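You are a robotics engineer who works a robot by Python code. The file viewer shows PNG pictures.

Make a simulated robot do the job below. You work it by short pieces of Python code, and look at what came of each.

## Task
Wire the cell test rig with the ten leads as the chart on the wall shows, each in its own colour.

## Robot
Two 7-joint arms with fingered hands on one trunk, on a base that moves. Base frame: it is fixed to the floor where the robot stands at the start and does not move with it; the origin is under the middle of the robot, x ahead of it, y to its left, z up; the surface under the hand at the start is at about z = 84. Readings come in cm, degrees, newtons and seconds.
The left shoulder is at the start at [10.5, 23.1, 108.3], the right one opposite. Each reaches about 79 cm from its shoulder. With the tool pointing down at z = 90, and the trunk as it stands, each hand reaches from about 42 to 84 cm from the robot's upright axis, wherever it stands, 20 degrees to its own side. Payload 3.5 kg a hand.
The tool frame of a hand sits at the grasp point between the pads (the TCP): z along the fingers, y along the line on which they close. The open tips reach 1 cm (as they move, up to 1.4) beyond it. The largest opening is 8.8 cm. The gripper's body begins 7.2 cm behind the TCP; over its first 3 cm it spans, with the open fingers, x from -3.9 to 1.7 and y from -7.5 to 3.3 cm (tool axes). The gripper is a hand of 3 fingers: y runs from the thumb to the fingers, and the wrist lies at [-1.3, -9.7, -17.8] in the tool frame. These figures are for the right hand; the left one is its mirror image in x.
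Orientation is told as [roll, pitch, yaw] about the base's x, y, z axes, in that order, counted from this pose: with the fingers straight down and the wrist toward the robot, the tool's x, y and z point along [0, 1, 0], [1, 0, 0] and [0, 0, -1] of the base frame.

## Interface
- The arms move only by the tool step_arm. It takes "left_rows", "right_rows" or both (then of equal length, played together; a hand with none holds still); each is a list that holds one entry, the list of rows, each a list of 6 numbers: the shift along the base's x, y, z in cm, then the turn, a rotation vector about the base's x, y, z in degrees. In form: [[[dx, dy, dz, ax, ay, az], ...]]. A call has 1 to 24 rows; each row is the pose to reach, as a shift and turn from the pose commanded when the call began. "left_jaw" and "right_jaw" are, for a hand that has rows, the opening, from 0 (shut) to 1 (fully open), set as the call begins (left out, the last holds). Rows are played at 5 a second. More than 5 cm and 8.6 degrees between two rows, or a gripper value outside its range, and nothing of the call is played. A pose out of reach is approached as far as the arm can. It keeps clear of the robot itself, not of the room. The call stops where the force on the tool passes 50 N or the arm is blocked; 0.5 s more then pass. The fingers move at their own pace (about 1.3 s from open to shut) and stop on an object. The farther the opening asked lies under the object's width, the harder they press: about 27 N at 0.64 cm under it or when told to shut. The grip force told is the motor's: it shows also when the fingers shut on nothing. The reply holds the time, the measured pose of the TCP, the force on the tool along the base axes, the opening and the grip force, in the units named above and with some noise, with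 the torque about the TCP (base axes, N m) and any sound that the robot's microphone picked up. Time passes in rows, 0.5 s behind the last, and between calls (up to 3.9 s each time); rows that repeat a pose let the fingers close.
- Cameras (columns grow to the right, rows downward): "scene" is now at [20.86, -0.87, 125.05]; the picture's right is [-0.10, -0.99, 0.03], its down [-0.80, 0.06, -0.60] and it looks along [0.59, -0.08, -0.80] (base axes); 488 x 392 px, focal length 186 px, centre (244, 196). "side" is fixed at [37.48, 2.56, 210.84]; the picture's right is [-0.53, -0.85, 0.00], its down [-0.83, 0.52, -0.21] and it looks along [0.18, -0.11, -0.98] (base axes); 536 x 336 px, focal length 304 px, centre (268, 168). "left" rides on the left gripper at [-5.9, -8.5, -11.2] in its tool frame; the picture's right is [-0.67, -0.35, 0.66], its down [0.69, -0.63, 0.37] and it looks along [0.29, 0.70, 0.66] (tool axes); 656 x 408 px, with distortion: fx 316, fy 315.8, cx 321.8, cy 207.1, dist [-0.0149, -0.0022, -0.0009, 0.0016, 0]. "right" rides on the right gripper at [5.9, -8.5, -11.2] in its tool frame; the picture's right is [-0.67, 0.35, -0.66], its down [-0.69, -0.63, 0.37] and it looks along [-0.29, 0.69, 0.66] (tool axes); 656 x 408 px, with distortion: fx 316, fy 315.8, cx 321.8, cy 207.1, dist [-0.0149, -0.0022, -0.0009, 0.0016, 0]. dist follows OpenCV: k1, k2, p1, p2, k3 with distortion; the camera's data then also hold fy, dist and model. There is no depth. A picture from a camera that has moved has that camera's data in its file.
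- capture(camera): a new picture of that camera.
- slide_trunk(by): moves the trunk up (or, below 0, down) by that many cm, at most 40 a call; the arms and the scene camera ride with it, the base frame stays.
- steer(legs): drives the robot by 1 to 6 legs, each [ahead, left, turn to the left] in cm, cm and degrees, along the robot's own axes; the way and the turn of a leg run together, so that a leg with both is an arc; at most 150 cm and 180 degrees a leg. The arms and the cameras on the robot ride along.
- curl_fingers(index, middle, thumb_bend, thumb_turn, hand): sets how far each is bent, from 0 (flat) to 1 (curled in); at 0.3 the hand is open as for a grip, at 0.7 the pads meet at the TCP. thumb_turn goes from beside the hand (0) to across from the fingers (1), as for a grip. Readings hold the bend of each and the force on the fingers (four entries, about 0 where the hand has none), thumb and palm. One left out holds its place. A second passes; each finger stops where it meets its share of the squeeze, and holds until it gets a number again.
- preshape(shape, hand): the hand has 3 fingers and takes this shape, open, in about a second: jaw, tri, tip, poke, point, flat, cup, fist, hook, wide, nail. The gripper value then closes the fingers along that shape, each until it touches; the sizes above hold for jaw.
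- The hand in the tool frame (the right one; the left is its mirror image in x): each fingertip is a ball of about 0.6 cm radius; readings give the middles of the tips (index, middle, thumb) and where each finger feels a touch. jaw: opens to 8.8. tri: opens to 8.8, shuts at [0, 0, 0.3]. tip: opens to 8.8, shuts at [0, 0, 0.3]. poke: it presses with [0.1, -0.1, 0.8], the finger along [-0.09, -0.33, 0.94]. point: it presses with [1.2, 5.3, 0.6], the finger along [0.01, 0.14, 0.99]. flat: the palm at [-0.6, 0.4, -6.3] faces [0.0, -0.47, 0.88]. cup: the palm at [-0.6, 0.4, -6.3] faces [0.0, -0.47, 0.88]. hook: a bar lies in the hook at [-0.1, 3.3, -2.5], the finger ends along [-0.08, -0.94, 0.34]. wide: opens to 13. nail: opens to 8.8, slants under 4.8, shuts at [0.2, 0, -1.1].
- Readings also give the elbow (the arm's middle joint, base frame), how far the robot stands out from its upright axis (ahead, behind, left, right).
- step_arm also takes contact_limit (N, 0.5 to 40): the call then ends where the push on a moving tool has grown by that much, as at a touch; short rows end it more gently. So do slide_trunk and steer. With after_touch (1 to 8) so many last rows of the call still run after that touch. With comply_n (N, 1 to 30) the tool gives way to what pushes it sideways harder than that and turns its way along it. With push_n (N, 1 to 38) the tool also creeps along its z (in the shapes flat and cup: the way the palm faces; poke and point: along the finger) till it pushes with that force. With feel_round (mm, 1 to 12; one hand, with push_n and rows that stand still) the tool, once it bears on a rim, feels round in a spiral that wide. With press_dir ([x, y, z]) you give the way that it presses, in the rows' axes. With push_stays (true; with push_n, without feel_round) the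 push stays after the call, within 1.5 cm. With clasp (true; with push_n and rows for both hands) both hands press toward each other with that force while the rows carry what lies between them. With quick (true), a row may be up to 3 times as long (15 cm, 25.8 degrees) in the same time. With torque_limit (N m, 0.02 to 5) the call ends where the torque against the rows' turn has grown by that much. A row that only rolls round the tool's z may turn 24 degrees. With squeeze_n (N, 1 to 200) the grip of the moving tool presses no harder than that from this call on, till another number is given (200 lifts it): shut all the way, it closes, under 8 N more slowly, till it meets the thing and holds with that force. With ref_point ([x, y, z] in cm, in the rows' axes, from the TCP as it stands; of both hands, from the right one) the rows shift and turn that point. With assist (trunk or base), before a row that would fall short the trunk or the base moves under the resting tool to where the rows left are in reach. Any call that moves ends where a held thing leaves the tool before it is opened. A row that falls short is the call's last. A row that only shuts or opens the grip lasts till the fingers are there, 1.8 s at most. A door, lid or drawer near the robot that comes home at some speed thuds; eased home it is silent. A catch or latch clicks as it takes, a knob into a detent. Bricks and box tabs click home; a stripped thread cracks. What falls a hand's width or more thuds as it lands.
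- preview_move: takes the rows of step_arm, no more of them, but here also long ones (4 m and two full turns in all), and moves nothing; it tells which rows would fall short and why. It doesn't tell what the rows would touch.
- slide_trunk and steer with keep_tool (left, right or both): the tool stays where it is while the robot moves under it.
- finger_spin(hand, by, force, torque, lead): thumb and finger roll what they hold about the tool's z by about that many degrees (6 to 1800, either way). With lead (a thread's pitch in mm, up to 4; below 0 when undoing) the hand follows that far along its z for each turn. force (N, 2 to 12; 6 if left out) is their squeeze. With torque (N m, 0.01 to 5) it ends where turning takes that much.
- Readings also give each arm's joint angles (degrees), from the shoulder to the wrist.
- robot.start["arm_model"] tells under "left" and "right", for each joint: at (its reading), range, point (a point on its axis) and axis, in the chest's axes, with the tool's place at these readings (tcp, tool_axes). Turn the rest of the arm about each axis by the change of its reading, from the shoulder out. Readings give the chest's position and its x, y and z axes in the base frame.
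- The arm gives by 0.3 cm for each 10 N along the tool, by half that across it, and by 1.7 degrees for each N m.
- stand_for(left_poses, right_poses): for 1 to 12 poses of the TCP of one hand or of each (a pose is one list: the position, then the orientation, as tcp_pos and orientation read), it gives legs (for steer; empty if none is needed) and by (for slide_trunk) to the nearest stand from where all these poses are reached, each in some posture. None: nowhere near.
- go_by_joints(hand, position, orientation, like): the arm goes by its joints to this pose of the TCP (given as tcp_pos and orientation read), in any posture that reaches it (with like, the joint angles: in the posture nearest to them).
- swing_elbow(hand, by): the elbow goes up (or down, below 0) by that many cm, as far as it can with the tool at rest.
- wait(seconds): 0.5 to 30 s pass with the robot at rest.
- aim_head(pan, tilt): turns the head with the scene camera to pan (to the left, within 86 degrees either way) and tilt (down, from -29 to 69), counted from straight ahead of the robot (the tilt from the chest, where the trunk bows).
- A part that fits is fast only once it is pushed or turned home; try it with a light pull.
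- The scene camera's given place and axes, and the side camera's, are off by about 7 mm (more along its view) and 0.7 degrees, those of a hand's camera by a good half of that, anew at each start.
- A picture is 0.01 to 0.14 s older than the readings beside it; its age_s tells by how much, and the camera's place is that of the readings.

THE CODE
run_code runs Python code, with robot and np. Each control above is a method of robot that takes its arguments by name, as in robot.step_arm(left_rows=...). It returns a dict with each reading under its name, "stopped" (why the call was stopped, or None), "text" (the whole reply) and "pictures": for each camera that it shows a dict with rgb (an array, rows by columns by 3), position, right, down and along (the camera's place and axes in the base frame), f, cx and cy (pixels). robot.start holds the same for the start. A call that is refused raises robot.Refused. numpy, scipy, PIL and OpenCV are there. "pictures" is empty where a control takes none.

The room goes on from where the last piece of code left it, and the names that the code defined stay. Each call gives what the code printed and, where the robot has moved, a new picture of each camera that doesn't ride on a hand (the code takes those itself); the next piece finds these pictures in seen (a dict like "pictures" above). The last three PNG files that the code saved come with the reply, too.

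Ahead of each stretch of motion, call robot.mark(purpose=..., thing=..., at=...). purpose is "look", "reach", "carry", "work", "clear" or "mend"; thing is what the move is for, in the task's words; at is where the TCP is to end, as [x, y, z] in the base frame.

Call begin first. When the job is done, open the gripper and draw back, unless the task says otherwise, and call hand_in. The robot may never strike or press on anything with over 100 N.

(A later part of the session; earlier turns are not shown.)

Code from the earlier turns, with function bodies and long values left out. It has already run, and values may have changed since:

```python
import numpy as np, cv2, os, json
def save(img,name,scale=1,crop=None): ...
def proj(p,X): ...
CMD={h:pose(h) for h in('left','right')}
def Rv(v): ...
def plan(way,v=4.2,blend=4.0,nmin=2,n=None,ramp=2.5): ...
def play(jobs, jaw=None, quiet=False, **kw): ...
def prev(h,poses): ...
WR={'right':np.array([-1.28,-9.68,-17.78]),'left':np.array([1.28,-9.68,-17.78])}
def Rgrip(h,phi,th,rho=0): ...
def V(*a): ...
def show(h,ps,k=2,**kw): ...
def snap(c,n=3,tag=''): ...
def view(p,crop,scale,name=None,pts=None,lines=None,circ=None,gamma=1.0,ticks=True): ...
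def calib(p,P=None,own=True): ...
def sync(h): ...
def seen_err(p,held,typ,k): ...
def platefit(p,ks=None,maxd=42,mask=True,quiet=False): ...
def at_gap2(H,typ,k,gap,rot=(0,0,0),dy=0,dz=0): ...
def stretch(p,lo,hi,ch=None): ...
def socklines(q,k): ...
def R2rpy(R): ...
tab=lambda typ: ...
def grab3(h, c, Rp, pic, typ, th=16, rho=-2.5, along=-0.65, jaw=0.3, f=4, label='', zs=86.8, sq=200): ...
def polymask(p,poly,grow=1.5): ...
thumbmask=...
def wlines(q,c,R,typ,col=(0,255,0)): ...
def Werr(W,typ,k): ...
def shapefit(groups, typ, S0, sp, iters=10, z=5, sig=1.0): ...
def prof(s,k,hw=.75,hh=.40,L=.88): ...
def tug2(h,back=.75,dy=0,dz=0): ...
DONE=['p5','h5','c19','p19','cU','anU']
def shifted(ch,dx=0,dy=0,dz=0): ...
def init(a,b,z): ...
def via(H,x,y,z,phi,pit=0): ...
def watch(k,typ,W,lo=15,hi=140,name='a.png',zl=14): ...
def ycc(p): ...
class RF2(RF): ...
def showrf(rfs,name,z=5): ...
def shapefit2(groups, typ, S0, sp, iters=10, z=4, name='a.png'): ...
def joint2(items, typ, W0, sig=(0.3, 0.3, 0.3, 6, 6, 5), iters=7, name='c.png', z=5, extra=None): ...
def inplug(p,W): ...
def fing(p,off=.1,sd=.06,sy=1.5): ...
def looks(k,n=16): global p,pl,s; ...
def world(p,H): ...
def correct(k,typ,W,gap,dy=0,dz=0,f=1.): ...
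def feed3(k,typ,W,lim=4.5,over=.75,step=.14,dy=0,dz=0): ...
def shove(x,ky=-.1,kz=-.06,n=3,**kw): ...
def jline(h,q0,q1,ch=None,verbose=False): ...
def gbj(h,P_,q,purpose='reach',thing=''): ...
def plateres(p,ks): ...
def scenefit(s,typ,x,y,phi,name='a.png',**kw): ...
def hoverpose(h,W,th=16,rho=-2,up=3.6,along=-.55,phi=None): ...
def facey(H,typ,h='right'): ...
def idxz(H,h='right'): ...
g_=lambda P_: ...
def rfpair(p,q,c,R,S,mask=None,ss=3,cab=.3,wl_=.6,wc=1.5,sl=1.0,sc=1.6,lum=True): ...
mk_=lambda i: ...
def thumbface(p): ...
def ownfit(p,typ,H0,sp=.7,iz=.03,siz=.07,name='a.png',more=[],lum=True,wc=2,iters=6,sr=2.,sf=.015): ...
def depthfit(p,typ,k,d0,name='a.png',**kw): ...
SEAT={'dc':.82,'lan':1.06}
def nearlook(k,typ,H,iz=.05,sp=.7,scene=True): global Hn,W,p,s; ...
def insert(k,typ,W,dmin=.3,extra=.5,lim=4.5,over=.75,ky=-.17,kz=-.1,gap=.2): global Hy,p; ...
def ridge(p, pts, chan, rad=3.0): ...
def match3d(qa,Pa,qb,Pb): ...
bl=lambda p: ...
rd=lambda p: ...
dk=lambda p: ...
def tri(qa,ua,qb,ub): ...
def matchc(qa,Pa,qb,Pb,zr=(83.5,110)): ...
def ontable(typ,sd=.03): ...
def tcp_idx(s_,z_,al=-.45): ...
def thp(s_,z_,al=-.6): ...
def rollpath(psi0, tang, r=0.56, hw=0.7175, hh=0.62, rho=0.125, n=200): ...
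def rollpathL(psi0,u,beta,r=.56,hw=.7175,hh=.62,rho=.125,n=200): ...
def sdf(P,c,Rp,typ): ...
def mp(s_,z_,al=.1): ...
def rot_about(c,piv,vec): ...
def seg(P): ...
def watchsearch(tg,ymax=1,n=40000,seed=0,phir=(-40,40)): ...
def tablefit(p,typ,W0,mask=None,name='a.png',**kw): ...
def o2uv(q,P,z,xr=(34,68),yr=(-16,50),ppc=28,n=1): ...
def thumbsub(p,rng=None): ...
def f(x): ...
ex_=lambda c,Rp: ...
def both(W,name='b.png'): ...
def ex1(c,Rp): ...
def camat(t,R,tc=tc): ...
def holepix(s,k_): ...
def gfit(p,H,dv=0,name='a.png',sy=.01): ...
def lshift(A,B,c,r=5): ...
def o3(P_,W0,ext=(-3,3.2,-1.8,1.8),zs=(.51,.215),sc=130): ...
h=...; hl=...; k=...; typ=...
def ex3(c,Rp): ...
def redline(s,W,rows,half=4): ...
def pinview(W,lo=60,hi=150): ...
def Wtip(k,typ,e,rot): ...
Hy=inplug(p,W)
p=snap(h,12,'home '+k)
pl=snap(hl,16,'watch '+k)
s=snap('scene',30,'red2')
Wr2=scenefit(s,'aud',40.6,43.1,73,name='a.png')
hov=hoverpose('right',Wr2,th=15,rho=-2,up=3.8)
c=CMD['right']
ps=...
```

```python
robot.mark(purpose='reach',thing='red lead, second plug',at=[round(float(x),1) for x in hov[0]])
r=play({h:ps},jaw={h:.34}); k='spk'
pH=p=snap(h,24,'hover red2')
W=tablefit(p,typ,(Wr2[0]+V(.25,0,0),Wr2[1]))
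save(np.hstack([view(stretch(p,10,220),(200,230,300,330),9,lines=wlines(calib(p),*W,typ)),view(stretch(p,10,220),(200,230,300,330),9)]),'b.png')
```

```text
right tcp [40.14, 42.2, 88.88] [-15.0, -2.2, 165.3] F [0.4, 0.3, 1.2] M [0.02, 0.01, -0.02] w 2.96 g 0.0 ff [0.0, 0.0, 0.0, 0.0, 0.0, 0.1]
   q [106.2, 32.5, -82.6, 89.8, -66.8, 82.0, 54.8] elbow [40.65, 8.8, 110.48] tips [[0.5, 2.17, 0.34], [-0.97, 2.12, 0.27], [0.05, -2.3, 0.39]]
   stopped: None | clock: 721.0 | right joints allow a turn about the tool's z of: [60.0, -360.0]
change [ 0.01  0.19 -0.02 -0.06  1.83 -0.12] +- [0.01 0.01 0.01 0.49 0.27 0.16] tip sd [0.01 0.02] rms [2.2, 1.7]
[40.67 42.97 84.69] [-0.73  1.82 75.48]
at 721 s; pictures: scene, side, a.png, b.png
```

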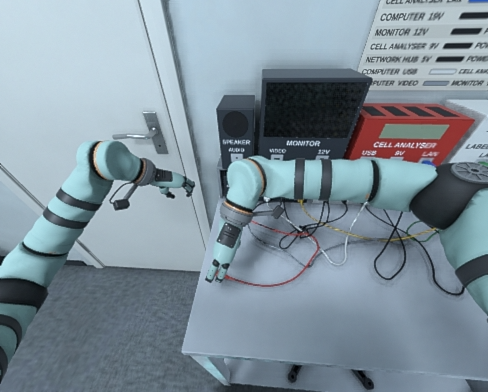

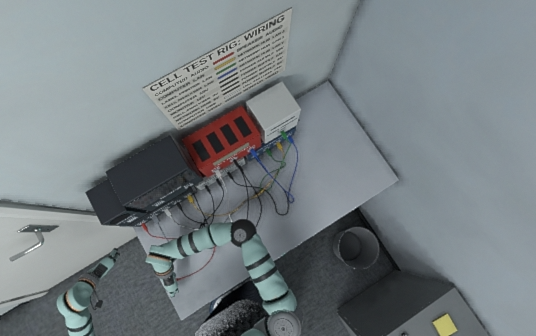

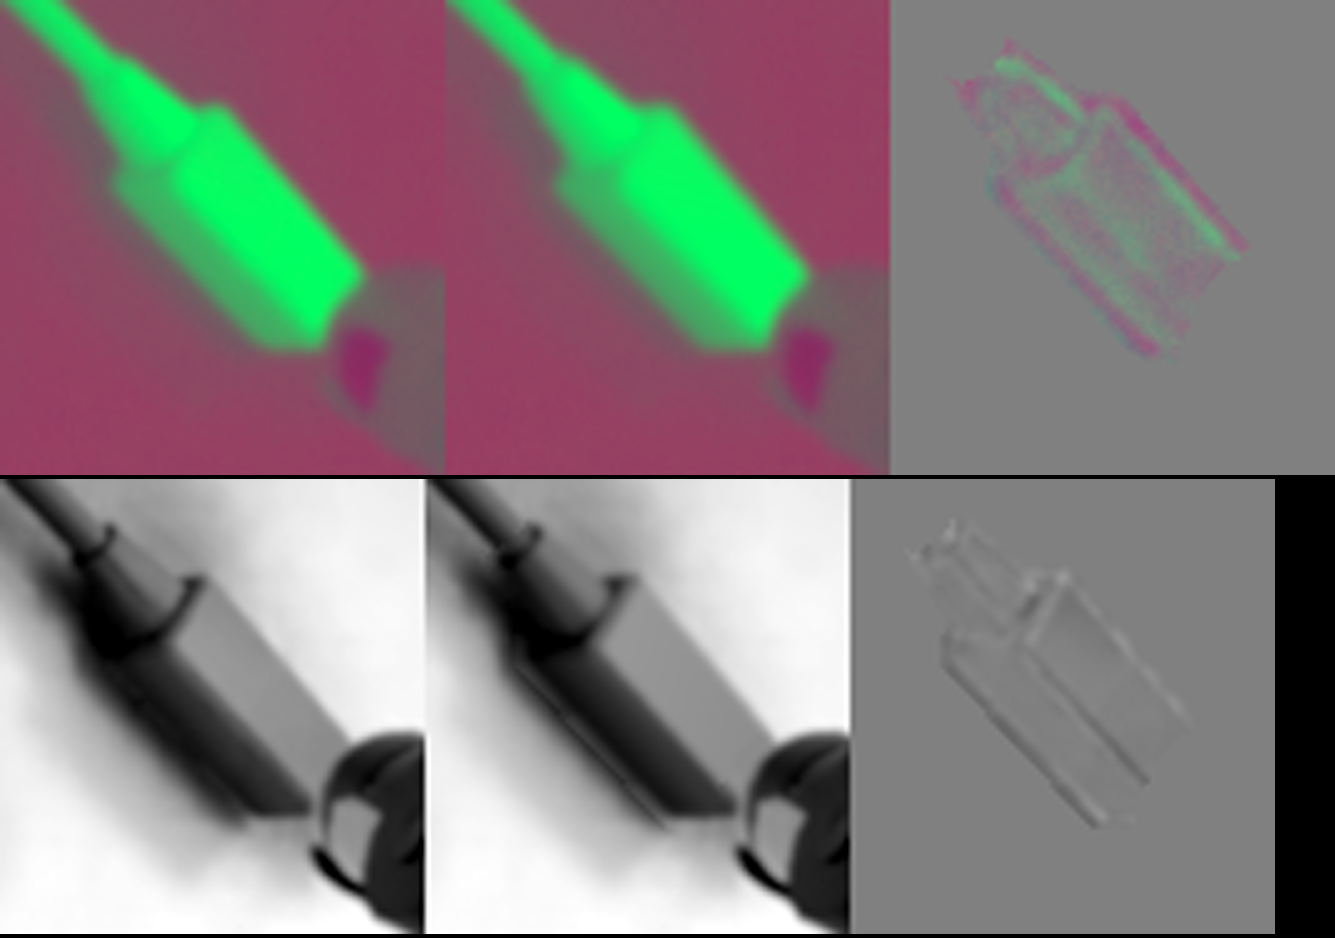

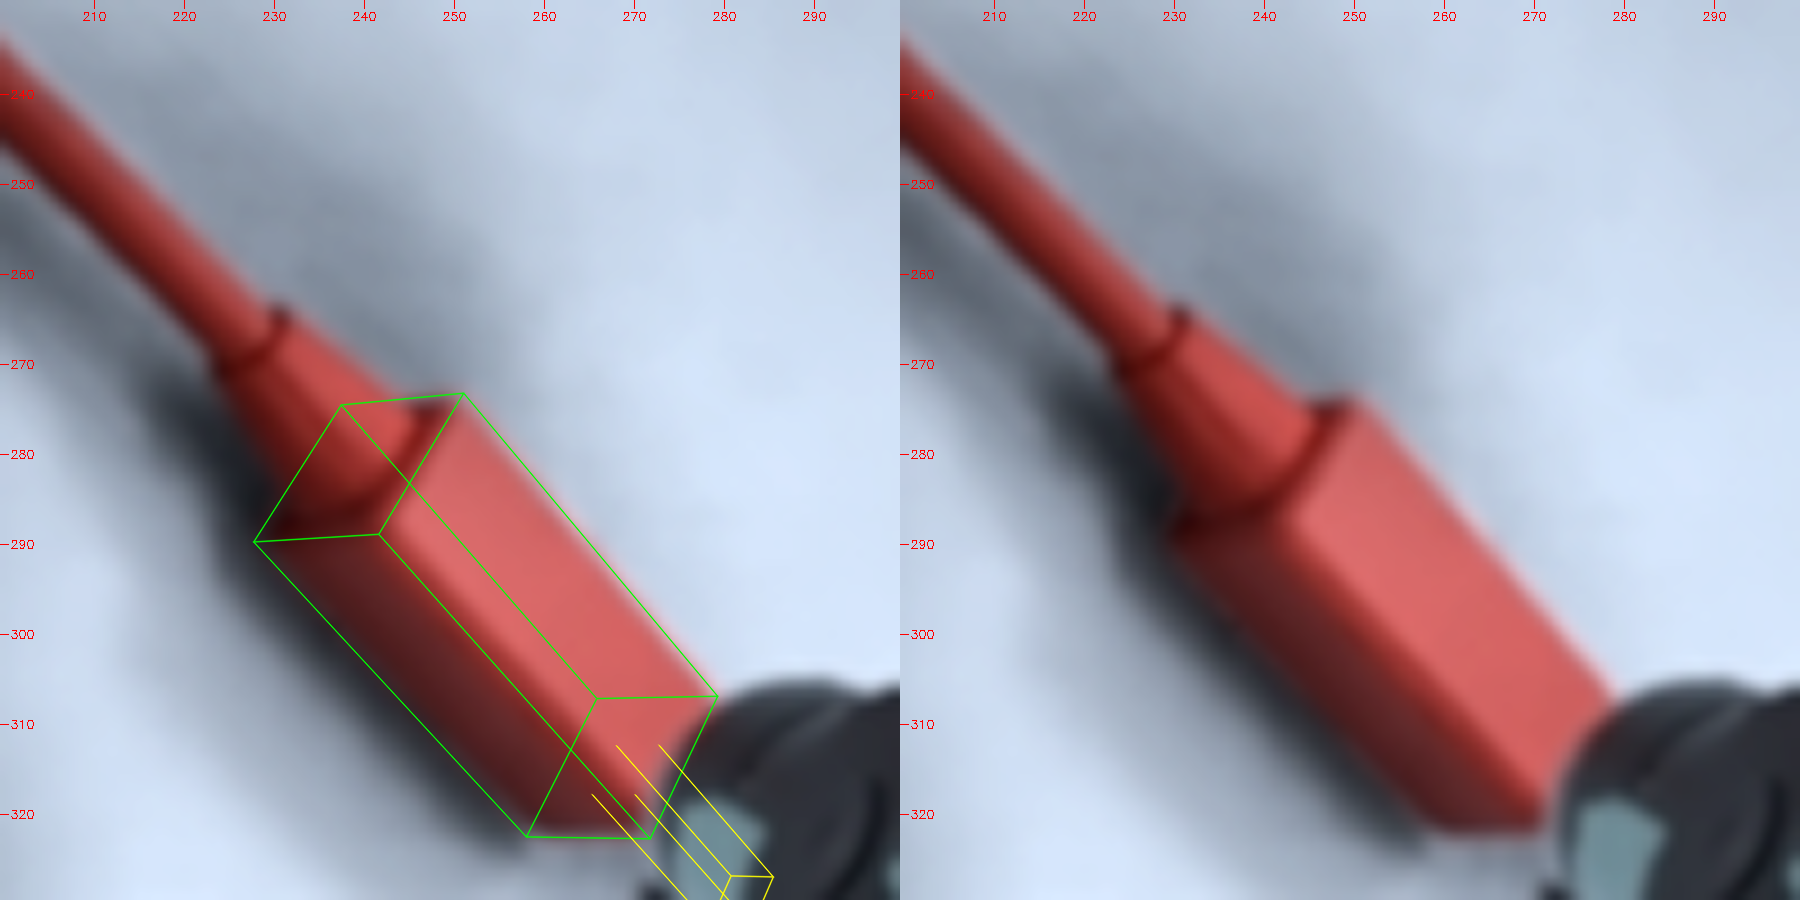

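```python
W=(V(W[0][0]+.02,W[0][1]-.02,84.72),Rv([0,0,74.8]))
p,Ht=grab3(h,*W,pH,typ,th=15,rho=-2,along=-.55,jaw=.26,label='red lead, second plug',sq=16)
H0_=(Ht[0]+V(-.1,thumbface(p)[0]-facey(Ht,typ,h),.03),Ht[1]); W,Hy=ownfit(p,typ,H0_,iz=.06,sr=1.2)
save(np.hstack([view(stretch(p,10,220),(255,215,365,325),8,lines=wlines(calib(p),*W,typ)),view(stretch(p,10,220),(255,215,365,325),8)]),'b.png')
```

```text
right tcp [40.68, 42.19, 85.12] [-14.8, -2.3, 164.9] F [0.4, -0.3, 0.0] M [-0.04, -0.01, 0.0] w 2.1 g 0.1 ff [0.1, 0.0, 0.1, 0.0, 0.0, 0.1]
   q [102.9, 30.7, -84.6, 88.0, -68.3, 79.5, 53.7] elbow [40.84, 9.49, 108.18] tips [[0.42, 1.66, 0.42], [-1.03, 1.69, 0.36], [0.03, -1.91, 0.35]]
   stopped: stopped in row 9 (right hand): the force on the tool changed by as much as was asked; the commanded pose now lies on the row's line, as far along as the tool got | clock: 723.5 | right joints allow a turn about the tool's z of: [60.0, -210.0] | stopped in row 9 (right hand): the force on the tool changed by as much as was asked; the commanded pose now lies on the row's line, as far along as the tool got
tips z [84.67 85.1  84.7 ]
right tcp [40.64, 42.2, 85.16] [-14.8, -2.3, 164.9] F [0.0, 0.0, 4.6] M [-0.04, 0.04, 0.03] w 0.4 g 16.8 ff [15.2, 5.6, 0.0, 0.0, 16.8, 0.0]
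   q [102.9, 30.6, -84.6, 87.9, -68.3, 79.6, 53.6] elbow [40.84, 9.49, 108.18] tips [[0.77, 0.45, 0.26], [-0.84, 0.79, 0.32], [0.05, -1.18, 0.27]]
   stopped: None | clock: 725.8 | right joints allow a turn about the tool's z of: [60.0, -210.0]
tips z [84.73 85.1  84.84] [[0.79, 0.26, 0.45], [-0.95, 0.52, 0.49], [0.01, -0.85, 0.29]]
no plates
tips in plug [[-1.42, 0.32, 0.01], [0.15, 0.65, 0.38], [-0.72, -1.32, 0.12]]
change [ 0.01  0.11 -0.21  1.55  0.18  7.34] +- [0.02 0.01 0.02 0.85 0.35 0.31] tip sd [0.02 0.03] rms [2.3, 1.5]
tips in plug [[-1.45, 0.74, 0.21], [0.15, 0.88, 0.58], [-0.96, -0.97, 0.37]]
thumb dx -0.07 score 0.85 face -0.747 want -0.733 idx z 0.22 rpy [ 1.56  0.08 82.14]
at 726 s; pictures: scene, side, a.png, b.png
```

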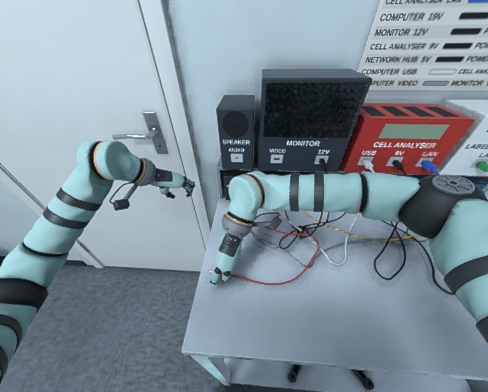

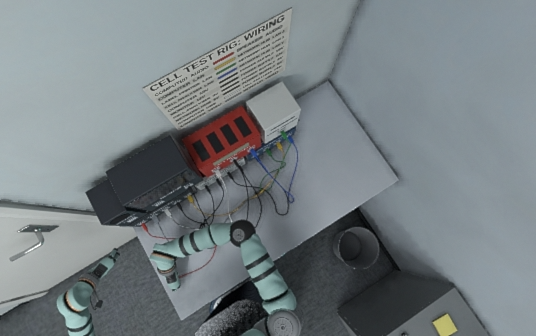

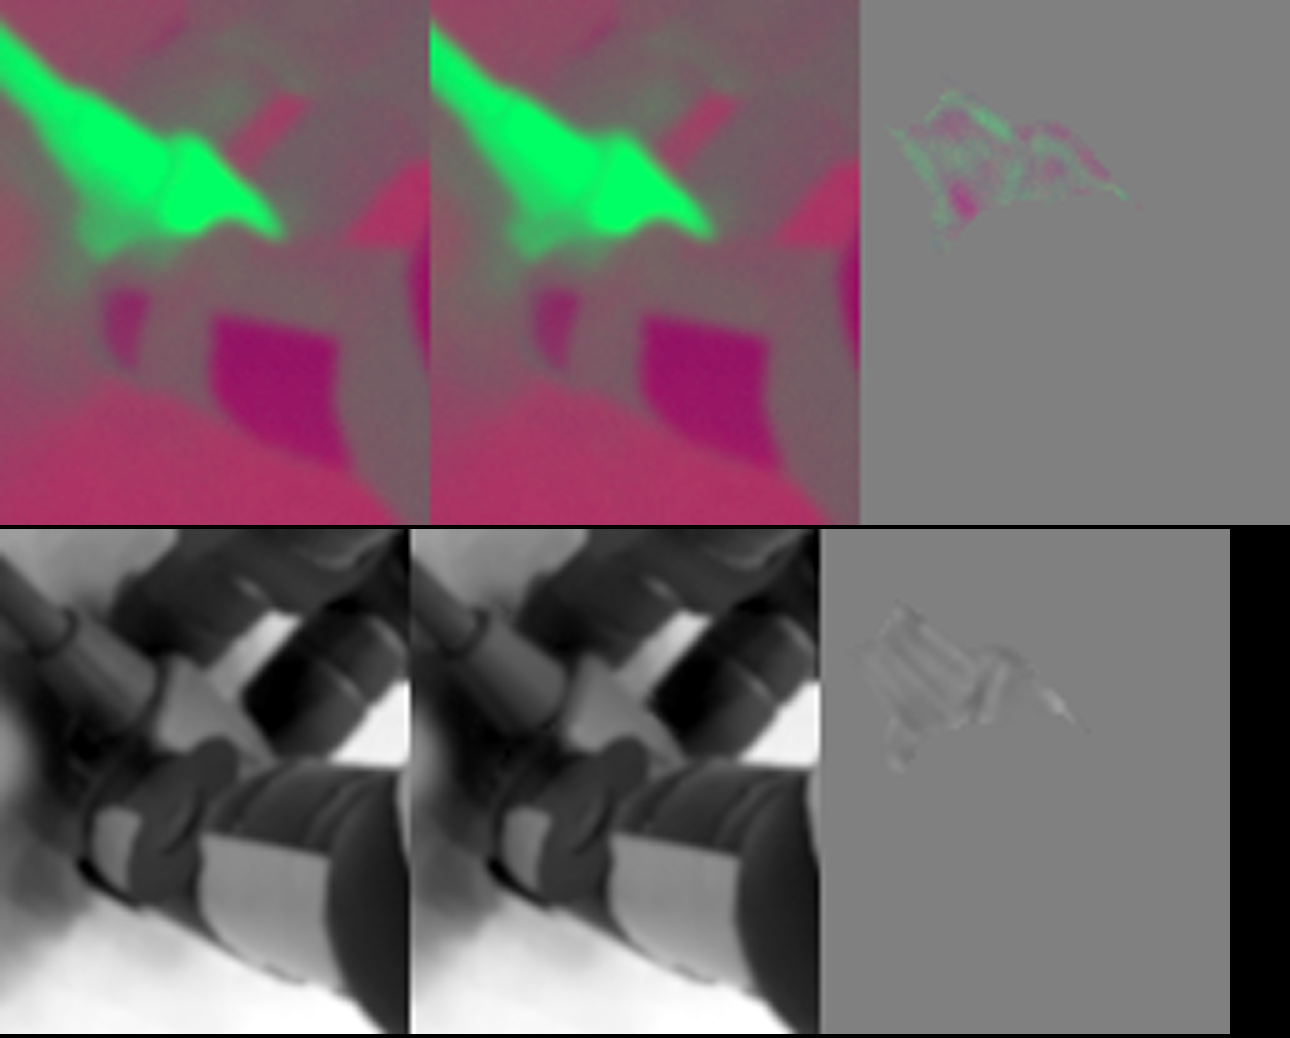

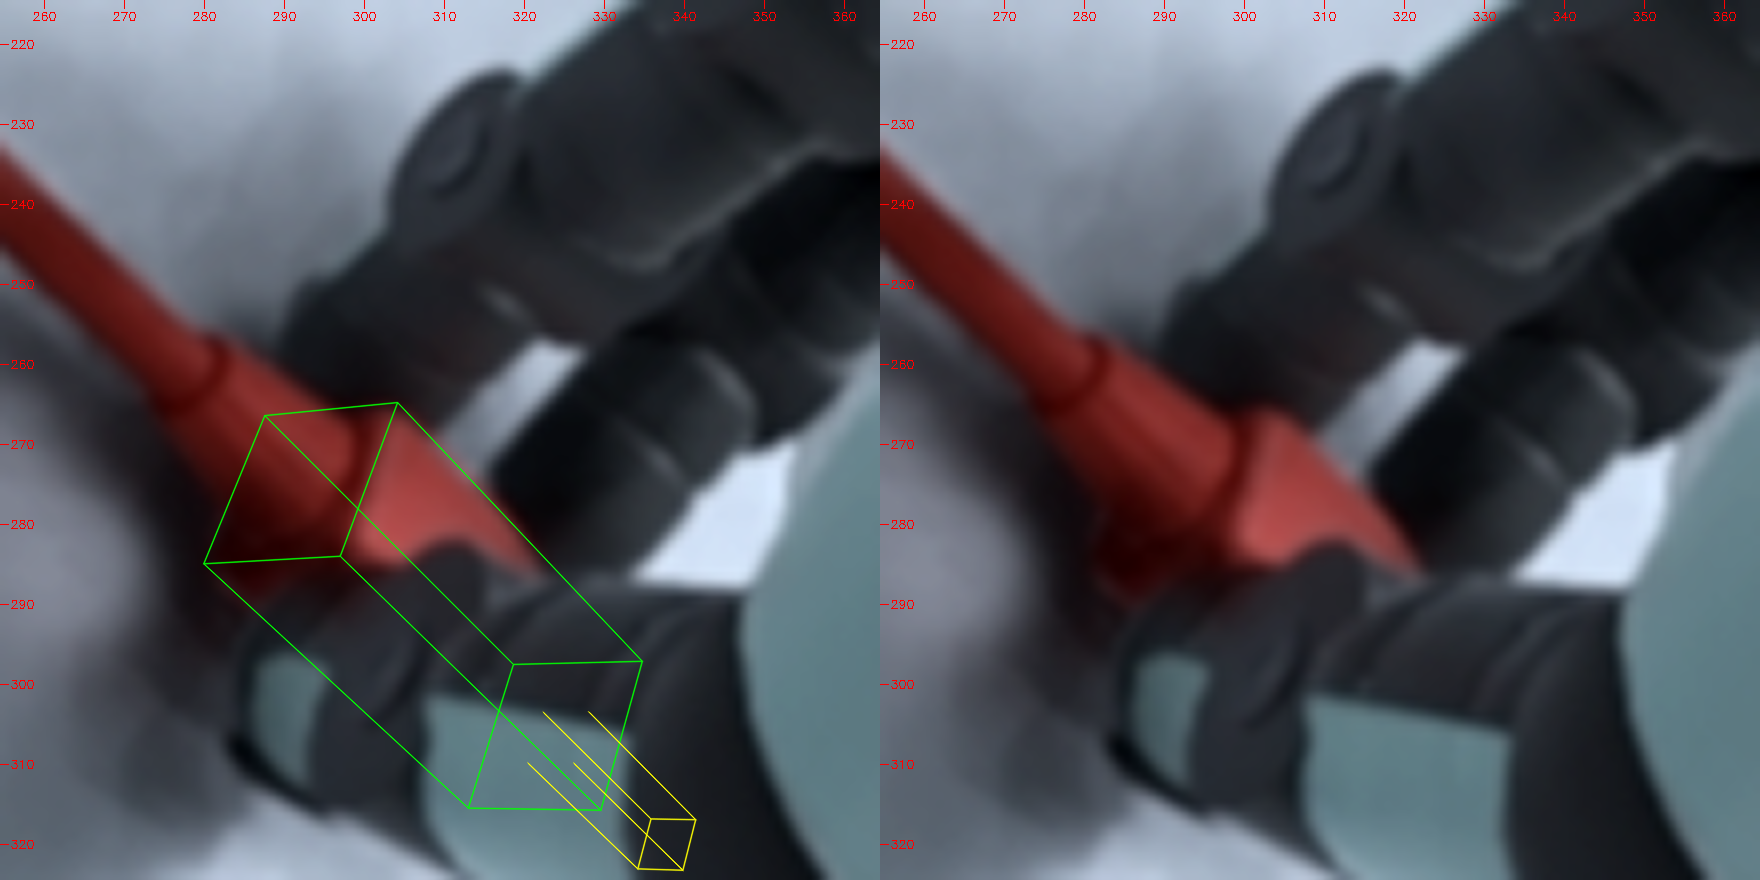

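```python
sync(h); e=at_gap2(Hy,typ,k,.9)
way=[CMD[h],via(Hy,41.5,43,89,80),via(Hy,50,43,97,45),via(Hy,58.5,41.4,100.5,8),e]
ps=plan(way,blend=3,v=3.6); show(h,ps); rr=prev(h,ps); print(max((a+R@WR[h])[0] for a,R in ps))
```

```text
[41.  42.2 88. ] [103.  31. -80.  88. -71.  83.  56.] 0.0 el [ 41.   9. 108.] wr [ 50.  36. 105.]
[43.6 42.3 92. ] [105.  34. -76.  87. -72.  81.  67.] 0.0 el [ 41.   8. 110.] wr [ 51.  35. 109.]
[46.6 42.4 95. ] [107.  36. -74.  85. -73.  78.  79.] 0.0 el [ 40.   7. 111.] wr [ 52.  33. 112.]
[49.5 42.5 97.7] [109.  38. -73.  83. -74.  74.  92.] 0.0 el [ 40.   7. 113.] wr [ 53.  33. 115.]
[52.5 42.1 99. ] [111.  39. -74.  82. -77.  69. 105.] 0.0 el [ 40.   6. 114.] wr [ 53.  32. 116.]
[ 55.4  41.8 100.2] [113.  39. -76.  80. -81.  65. 119.] 0.0 el [ 40.   7. 115.] wr [ 54.  31. 118.]
[ 59.1  41.3 101.2] [116.  38. -79.  75. -86.  63. 131.] 0.0 el [ 40.   8. 116.] wr [ 55.  31. 119.]
[ 61.7  40.9 101.2] [116.  36. -79.  69. -88.  63. 132.] 0.0 el [ 40.   9. 116.] wr [ 57.  31. 119.]
16 rows; max step 2.84 6.48 6.48
every row is in reach
right fingertips at the last pose, as now bent (base frame): [[61.1, 41.5, 100.5], [62.8, 41.6, 101.0], [61.6, 39.7, 100.7]]
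57.06161205971345
at 726 s; pictures: scene, side
```

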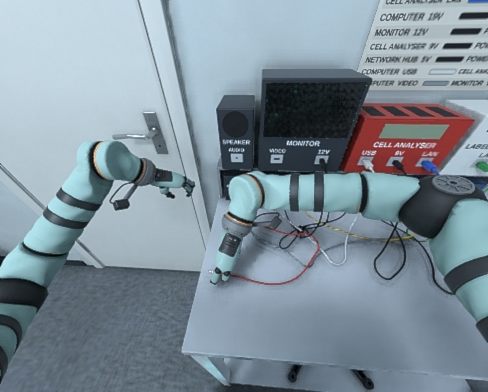

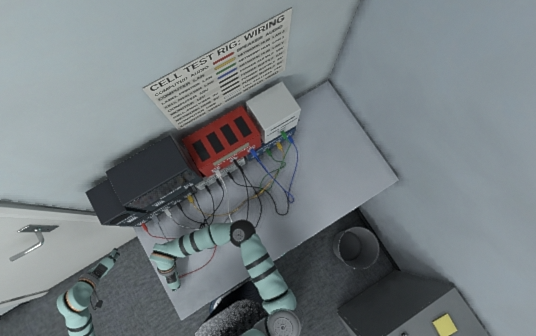

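```python
robot.mark(purpose='carry',thing='red plug to SPEAKER AUDIO',at=[round(float(x),1) for x in e[0]])
r=play({h:ps})
nearlook(k,typ,Hy,iz=.15); pl=snap(hl,24,'watch '+k); platefit(pl,maxd=60); watch(k,typ,W,lo=15,hi=200,name='c.png')
```

```text
right tcp [61.66, 40.9, 101.0] [-15.3, -0.5, 82.7] F [0.2, 0.0, 0.0] M [0.02, 0.0, -0.01] w 0.35 g 16.0 ff [11.2, 2.8, 0.0, 0.0, 11.7, 0.0]
   q [122.0, 37.2, -89.5, 70.9, -76.4, 55.9, 133.0] elbow [39.16, 8.81, 118.47] tips [[1.15, 0.48, 0.27], [-0.94, 0.52, 0.19], [-0.28, -0.65, 0.13]]
   stopped: None | clock: 729.4 | right joints allow a turn about the tool's z of: [20.0, -40.0]
true-reading [-0.08 -0.04  0.07] rot [-0.13 -0.07 -0.05] {'spk': (7, 0.16), 'cA': (18, 0.19), 'cV': (18, 0.23)}
rigid (array([-0.99, -0.02, -0.1 ]), array([-0.43, -0.2 , -0.14]))
change [-0.06  0.08  0.08 -0.92  0.56  5.69] +- [0.02 0.02 0.02 0.86 0.36 0.38] tip sd [0.03 0.03] rms [7.6, 3.0]
tips in plug [[-1.72, 0.68, 0.01], [0.23, 0.26, 0.65], [-0.66, -0.73, 0.49]]
thumb dx 0.12 score 0.91 face -0.521 want -0.517 idx z 0.14 rpy [-1.34  0.45  5.55]
(array([-1.03,  0.57, -0.05]), array([-1.36,  0.39,  5.55]))
true-reading [-0.06 -0.02  0.02] rot [ 0.01  0.1  -0.05] {'spk': (20, 0.42), 'monV': (18, 0.91), 'cA': (17, 0.29), 'cV': (18, 0.44), 'cU': (18, 0.21), 'c19': (14, 0.2), 'cL': (14, 0.28)}
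(array([-1.03,  0.57, -0.05]), array([-1.36,  0.39,  5.55]))
at 732 s; pictures: scene, side, a.png, b.png, c.png
```

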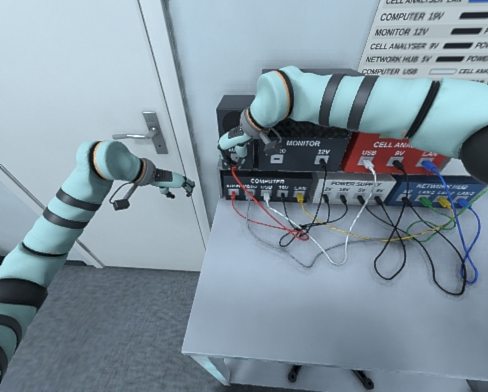

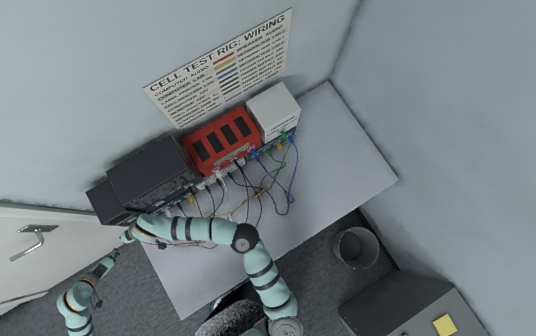

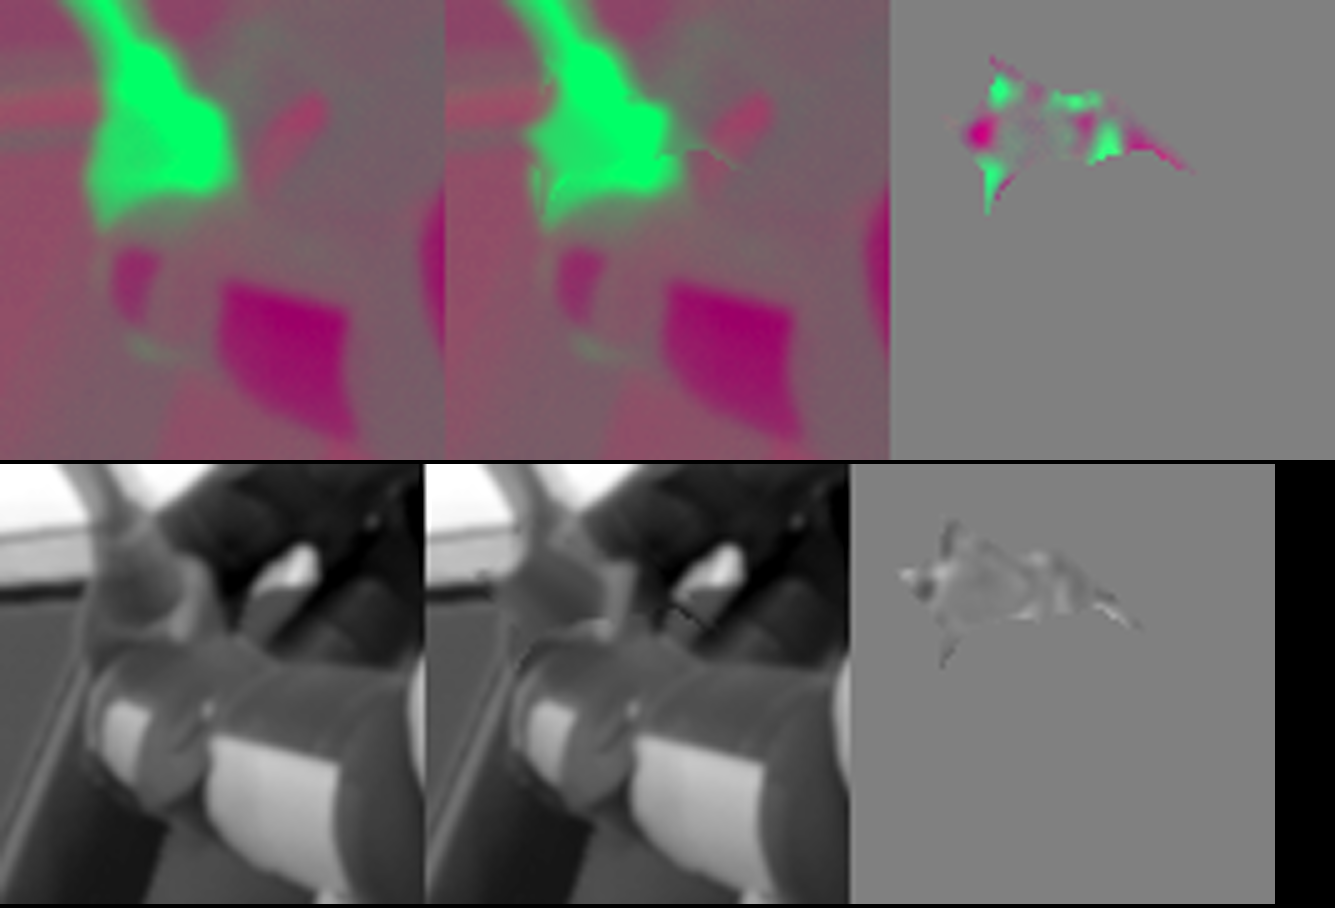

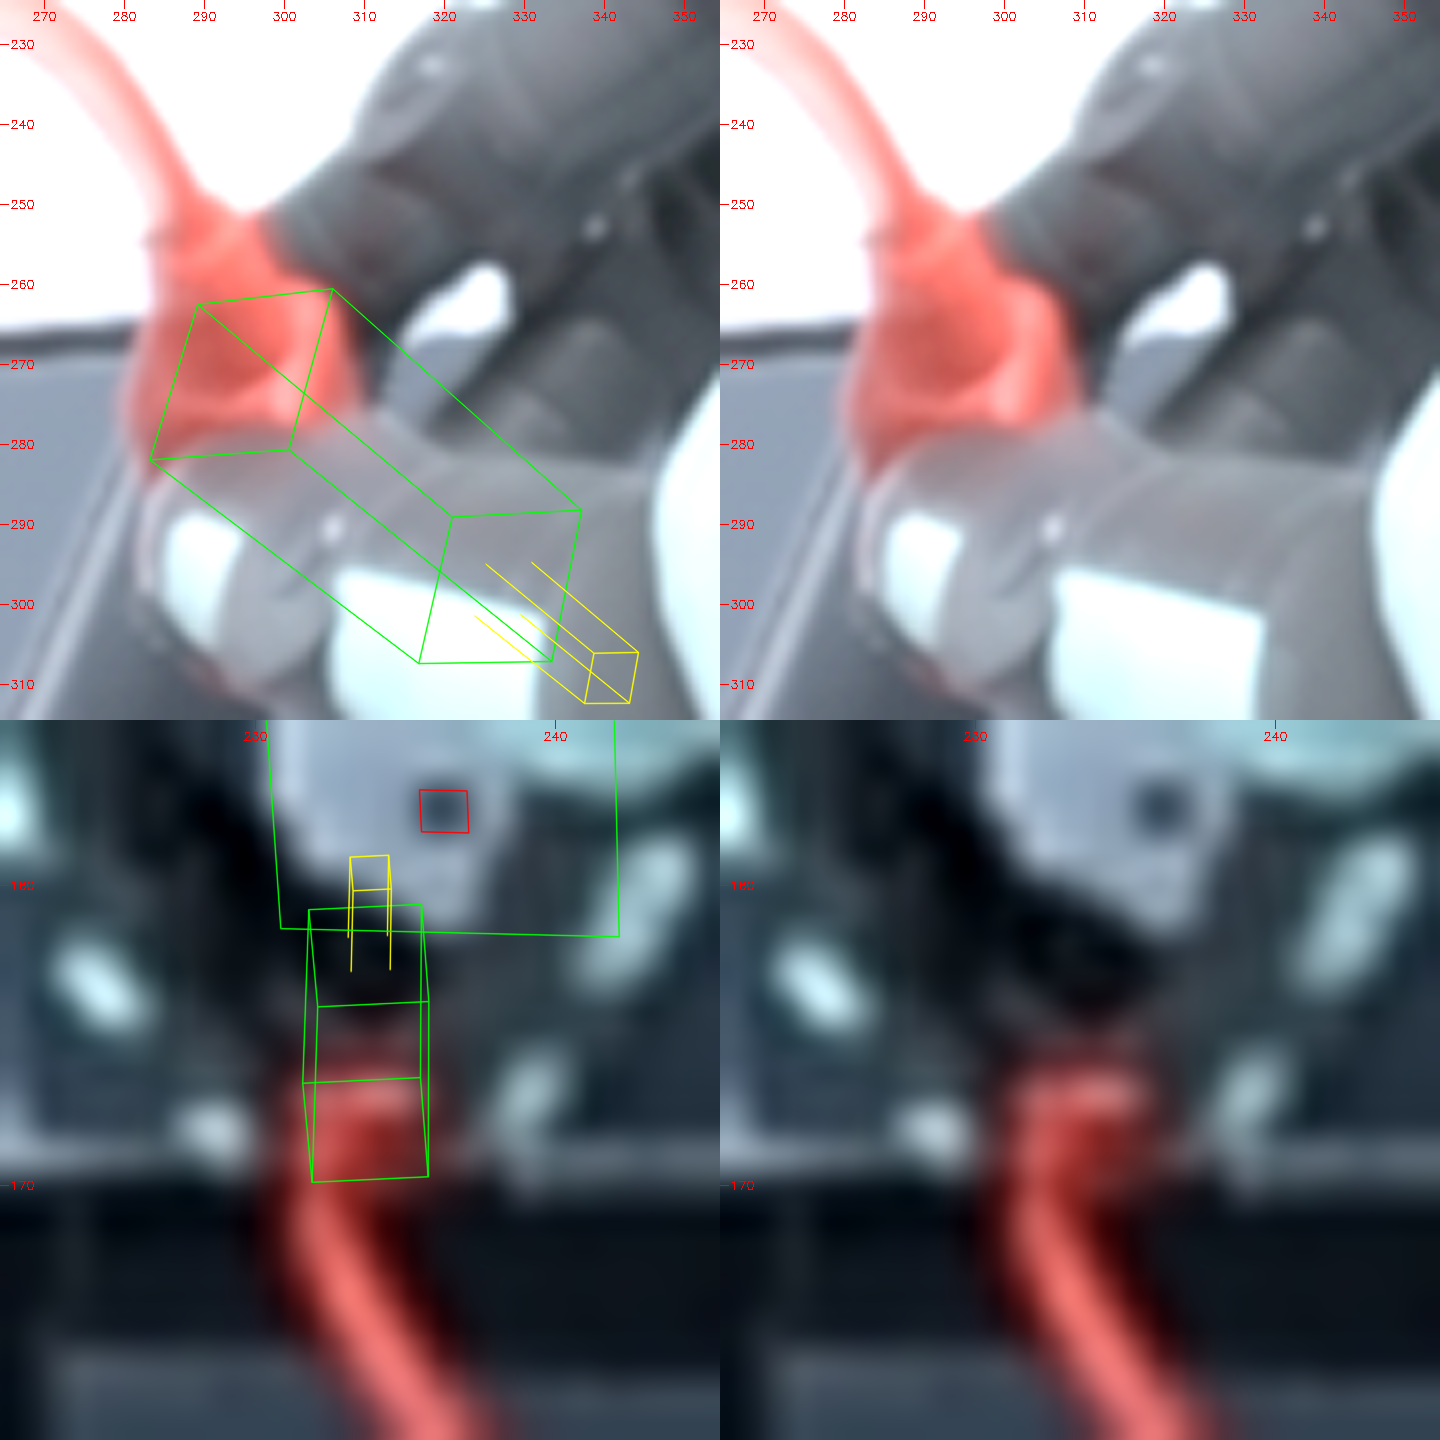

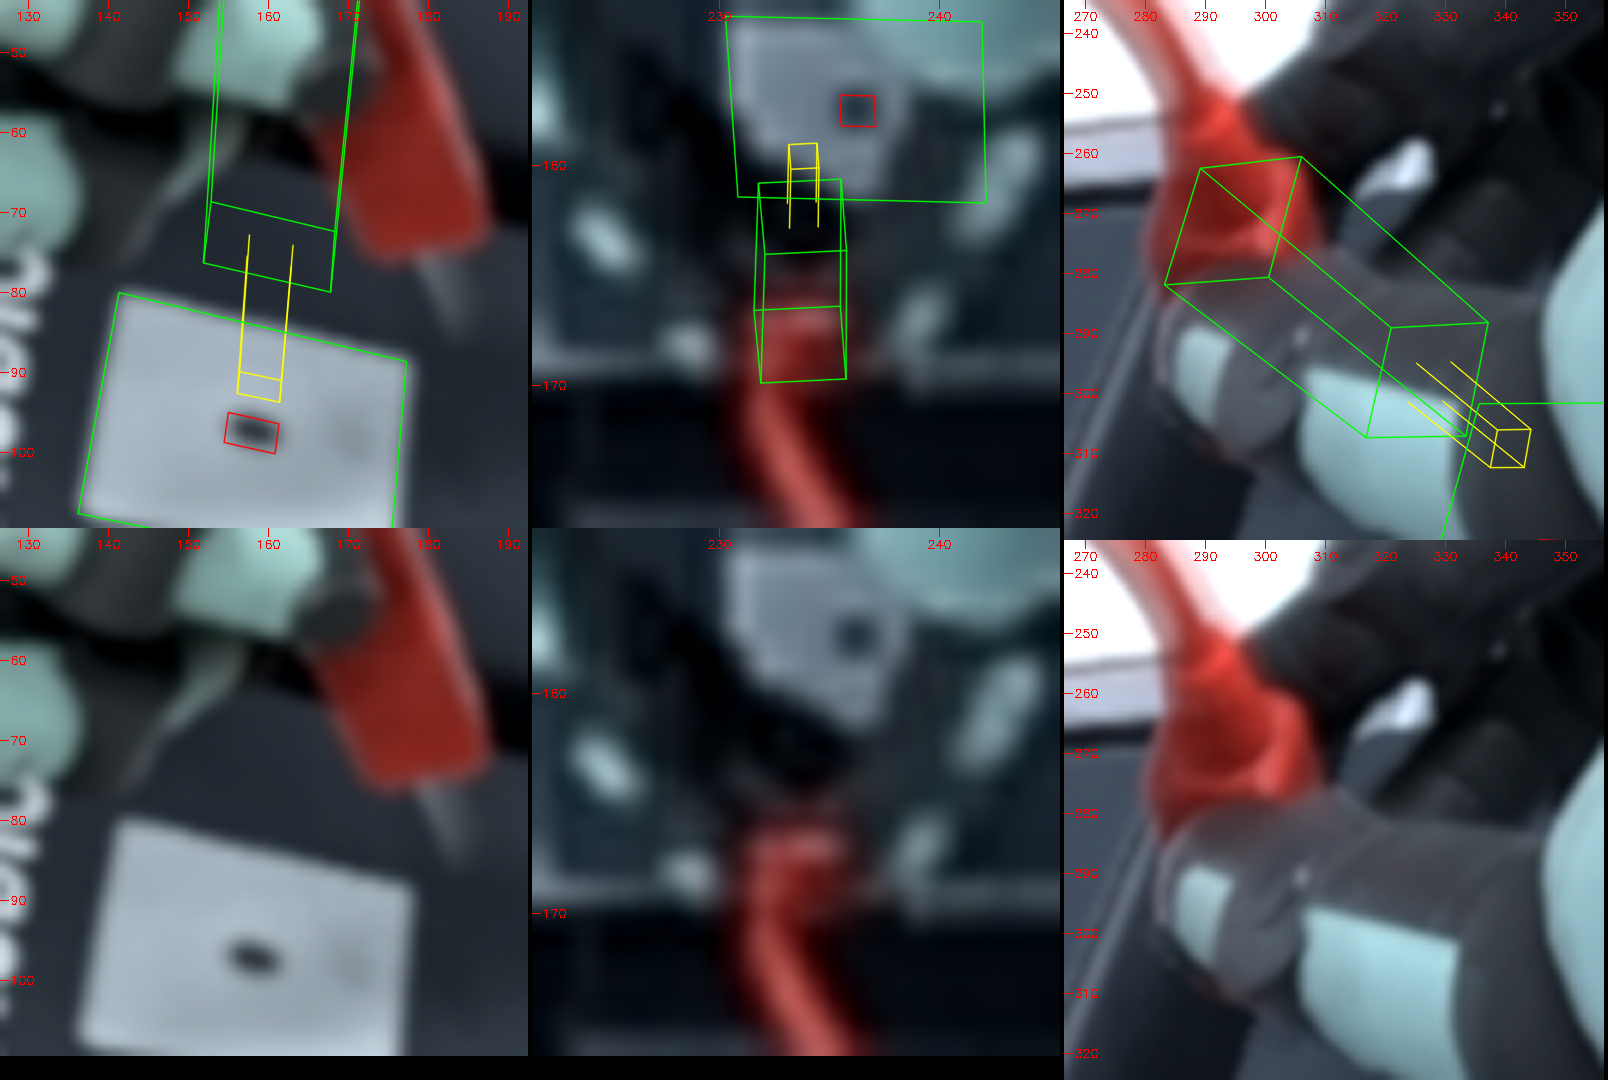

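```python
looks(k,20)
W0=(V(62.3,40.85,99.9),Rv([0,0,-3])@Rv([0,28,0]))
def three(W,name='b.png'):
    ql=calib(pl); u=proj(ql,W[0])[0].round().astype(int); cl=(u[0]-45,max(u[1]-55,0),u[0]+40,u[1]+45); q=calib(p); u=proj(q,W[0])[0].round().astype(int); cp=(u[0]-42,u[1]-55,u[0]+43,u[1]+45)
    qs=calib(s); u=proj(qs,W[0])[0].round().astype(int); cs=(u[0]-12,u[1]-15,u[0]+12,u[1]+14)
    cols=[np.vstack([view(stretch(P_,a,b),c_,z,lines=wlines(q_,*W,typ)+socklines(q_,k)),view(stretch(P_,a,b),c_,z)]) for P_,q_,c_,z,a,b in((pl,ql,cl,7,10,190),(s,qs,cs,24,10,190),(p,q,cp,7,10,190))]
    m=max(i.shape[0] for i in cols); save(np.hstack([np.pad(i,((0,m-i.shape[0]),(0,4),(0,0))) for i in cols]),name); print(Werr(W,typ,k))
three(W0)
```

```text
(array([-1.45,  0.06, -1.97]), array([ 0.73, 27.99, -2.94]))
at 732 s; pictures: b.png
```

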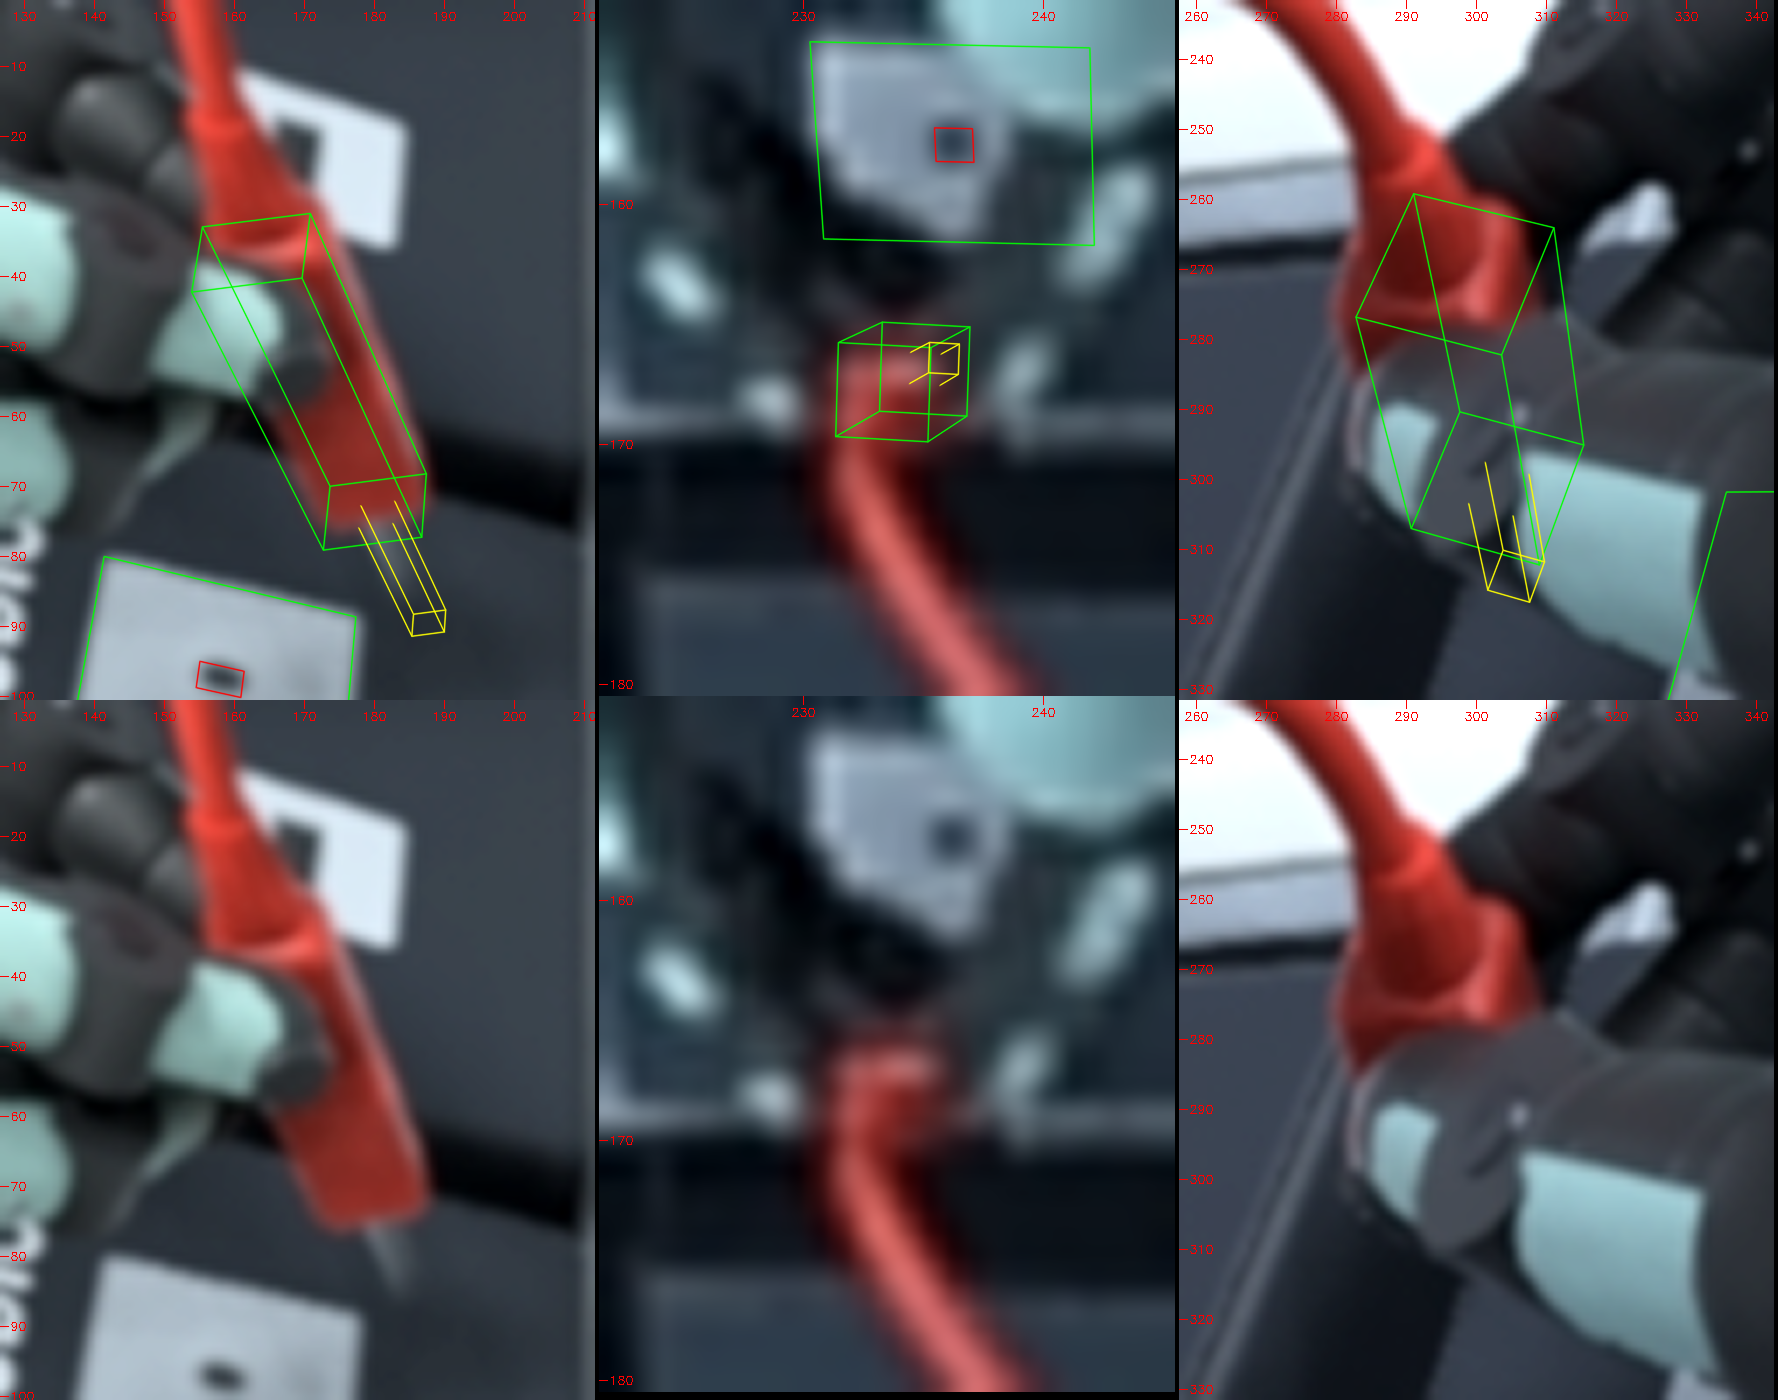

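```python
ML=[(140,33),(154,37),(163,38.5),(169,41),(172,46),(174,53),(172,58),(166,59),(161,60),(150,66),(140,66)]
def fit2(W0,ML,name='a.png',sig=(.4,.4,.4,10,8,8),iters=8,extra=None):
    return joint2([(p,thumbmask(p),dict(sl=1.0,wl_=.3,wc=2)),(pl,polymask(pl,ML,1.5),dict(sl=1.0,wl_=.3,wc=2))],typ,W0,sig=sig,name=name,iters=iters,z=4,extra=extra)
W=fit2((W0[0]+V(-.12,0,-.03),Rv([0,0,-3])@Rv([0,26,0])@Rv([-8,0,0])),ML); print(W[0],R2rpy(W[1])); Hy=inplug(p,W); three(W)
```

```text
change [-0.07 -0.05 -0.03 -0.88 -0.99 -2.28] +- [0.   0.   0.   0.51 0.09 0.2 ] tip sd [0.01 0.01] rms [4.2, 2.5, 3.0, 1.9]
[62.11 40.8  99.88] [-9.87 24.67 -5.33]
tips in plug [[-1.67, 0.54, 0.02], [-0.12, 0.27, 1.4], [-0.7, -0.79, 0.81]]
(array([-1.58, -0.1 , -1.84]), array([-8.57, 25.04, -3.1 ]))
at 732 s; pictures: a.png, b.png
```

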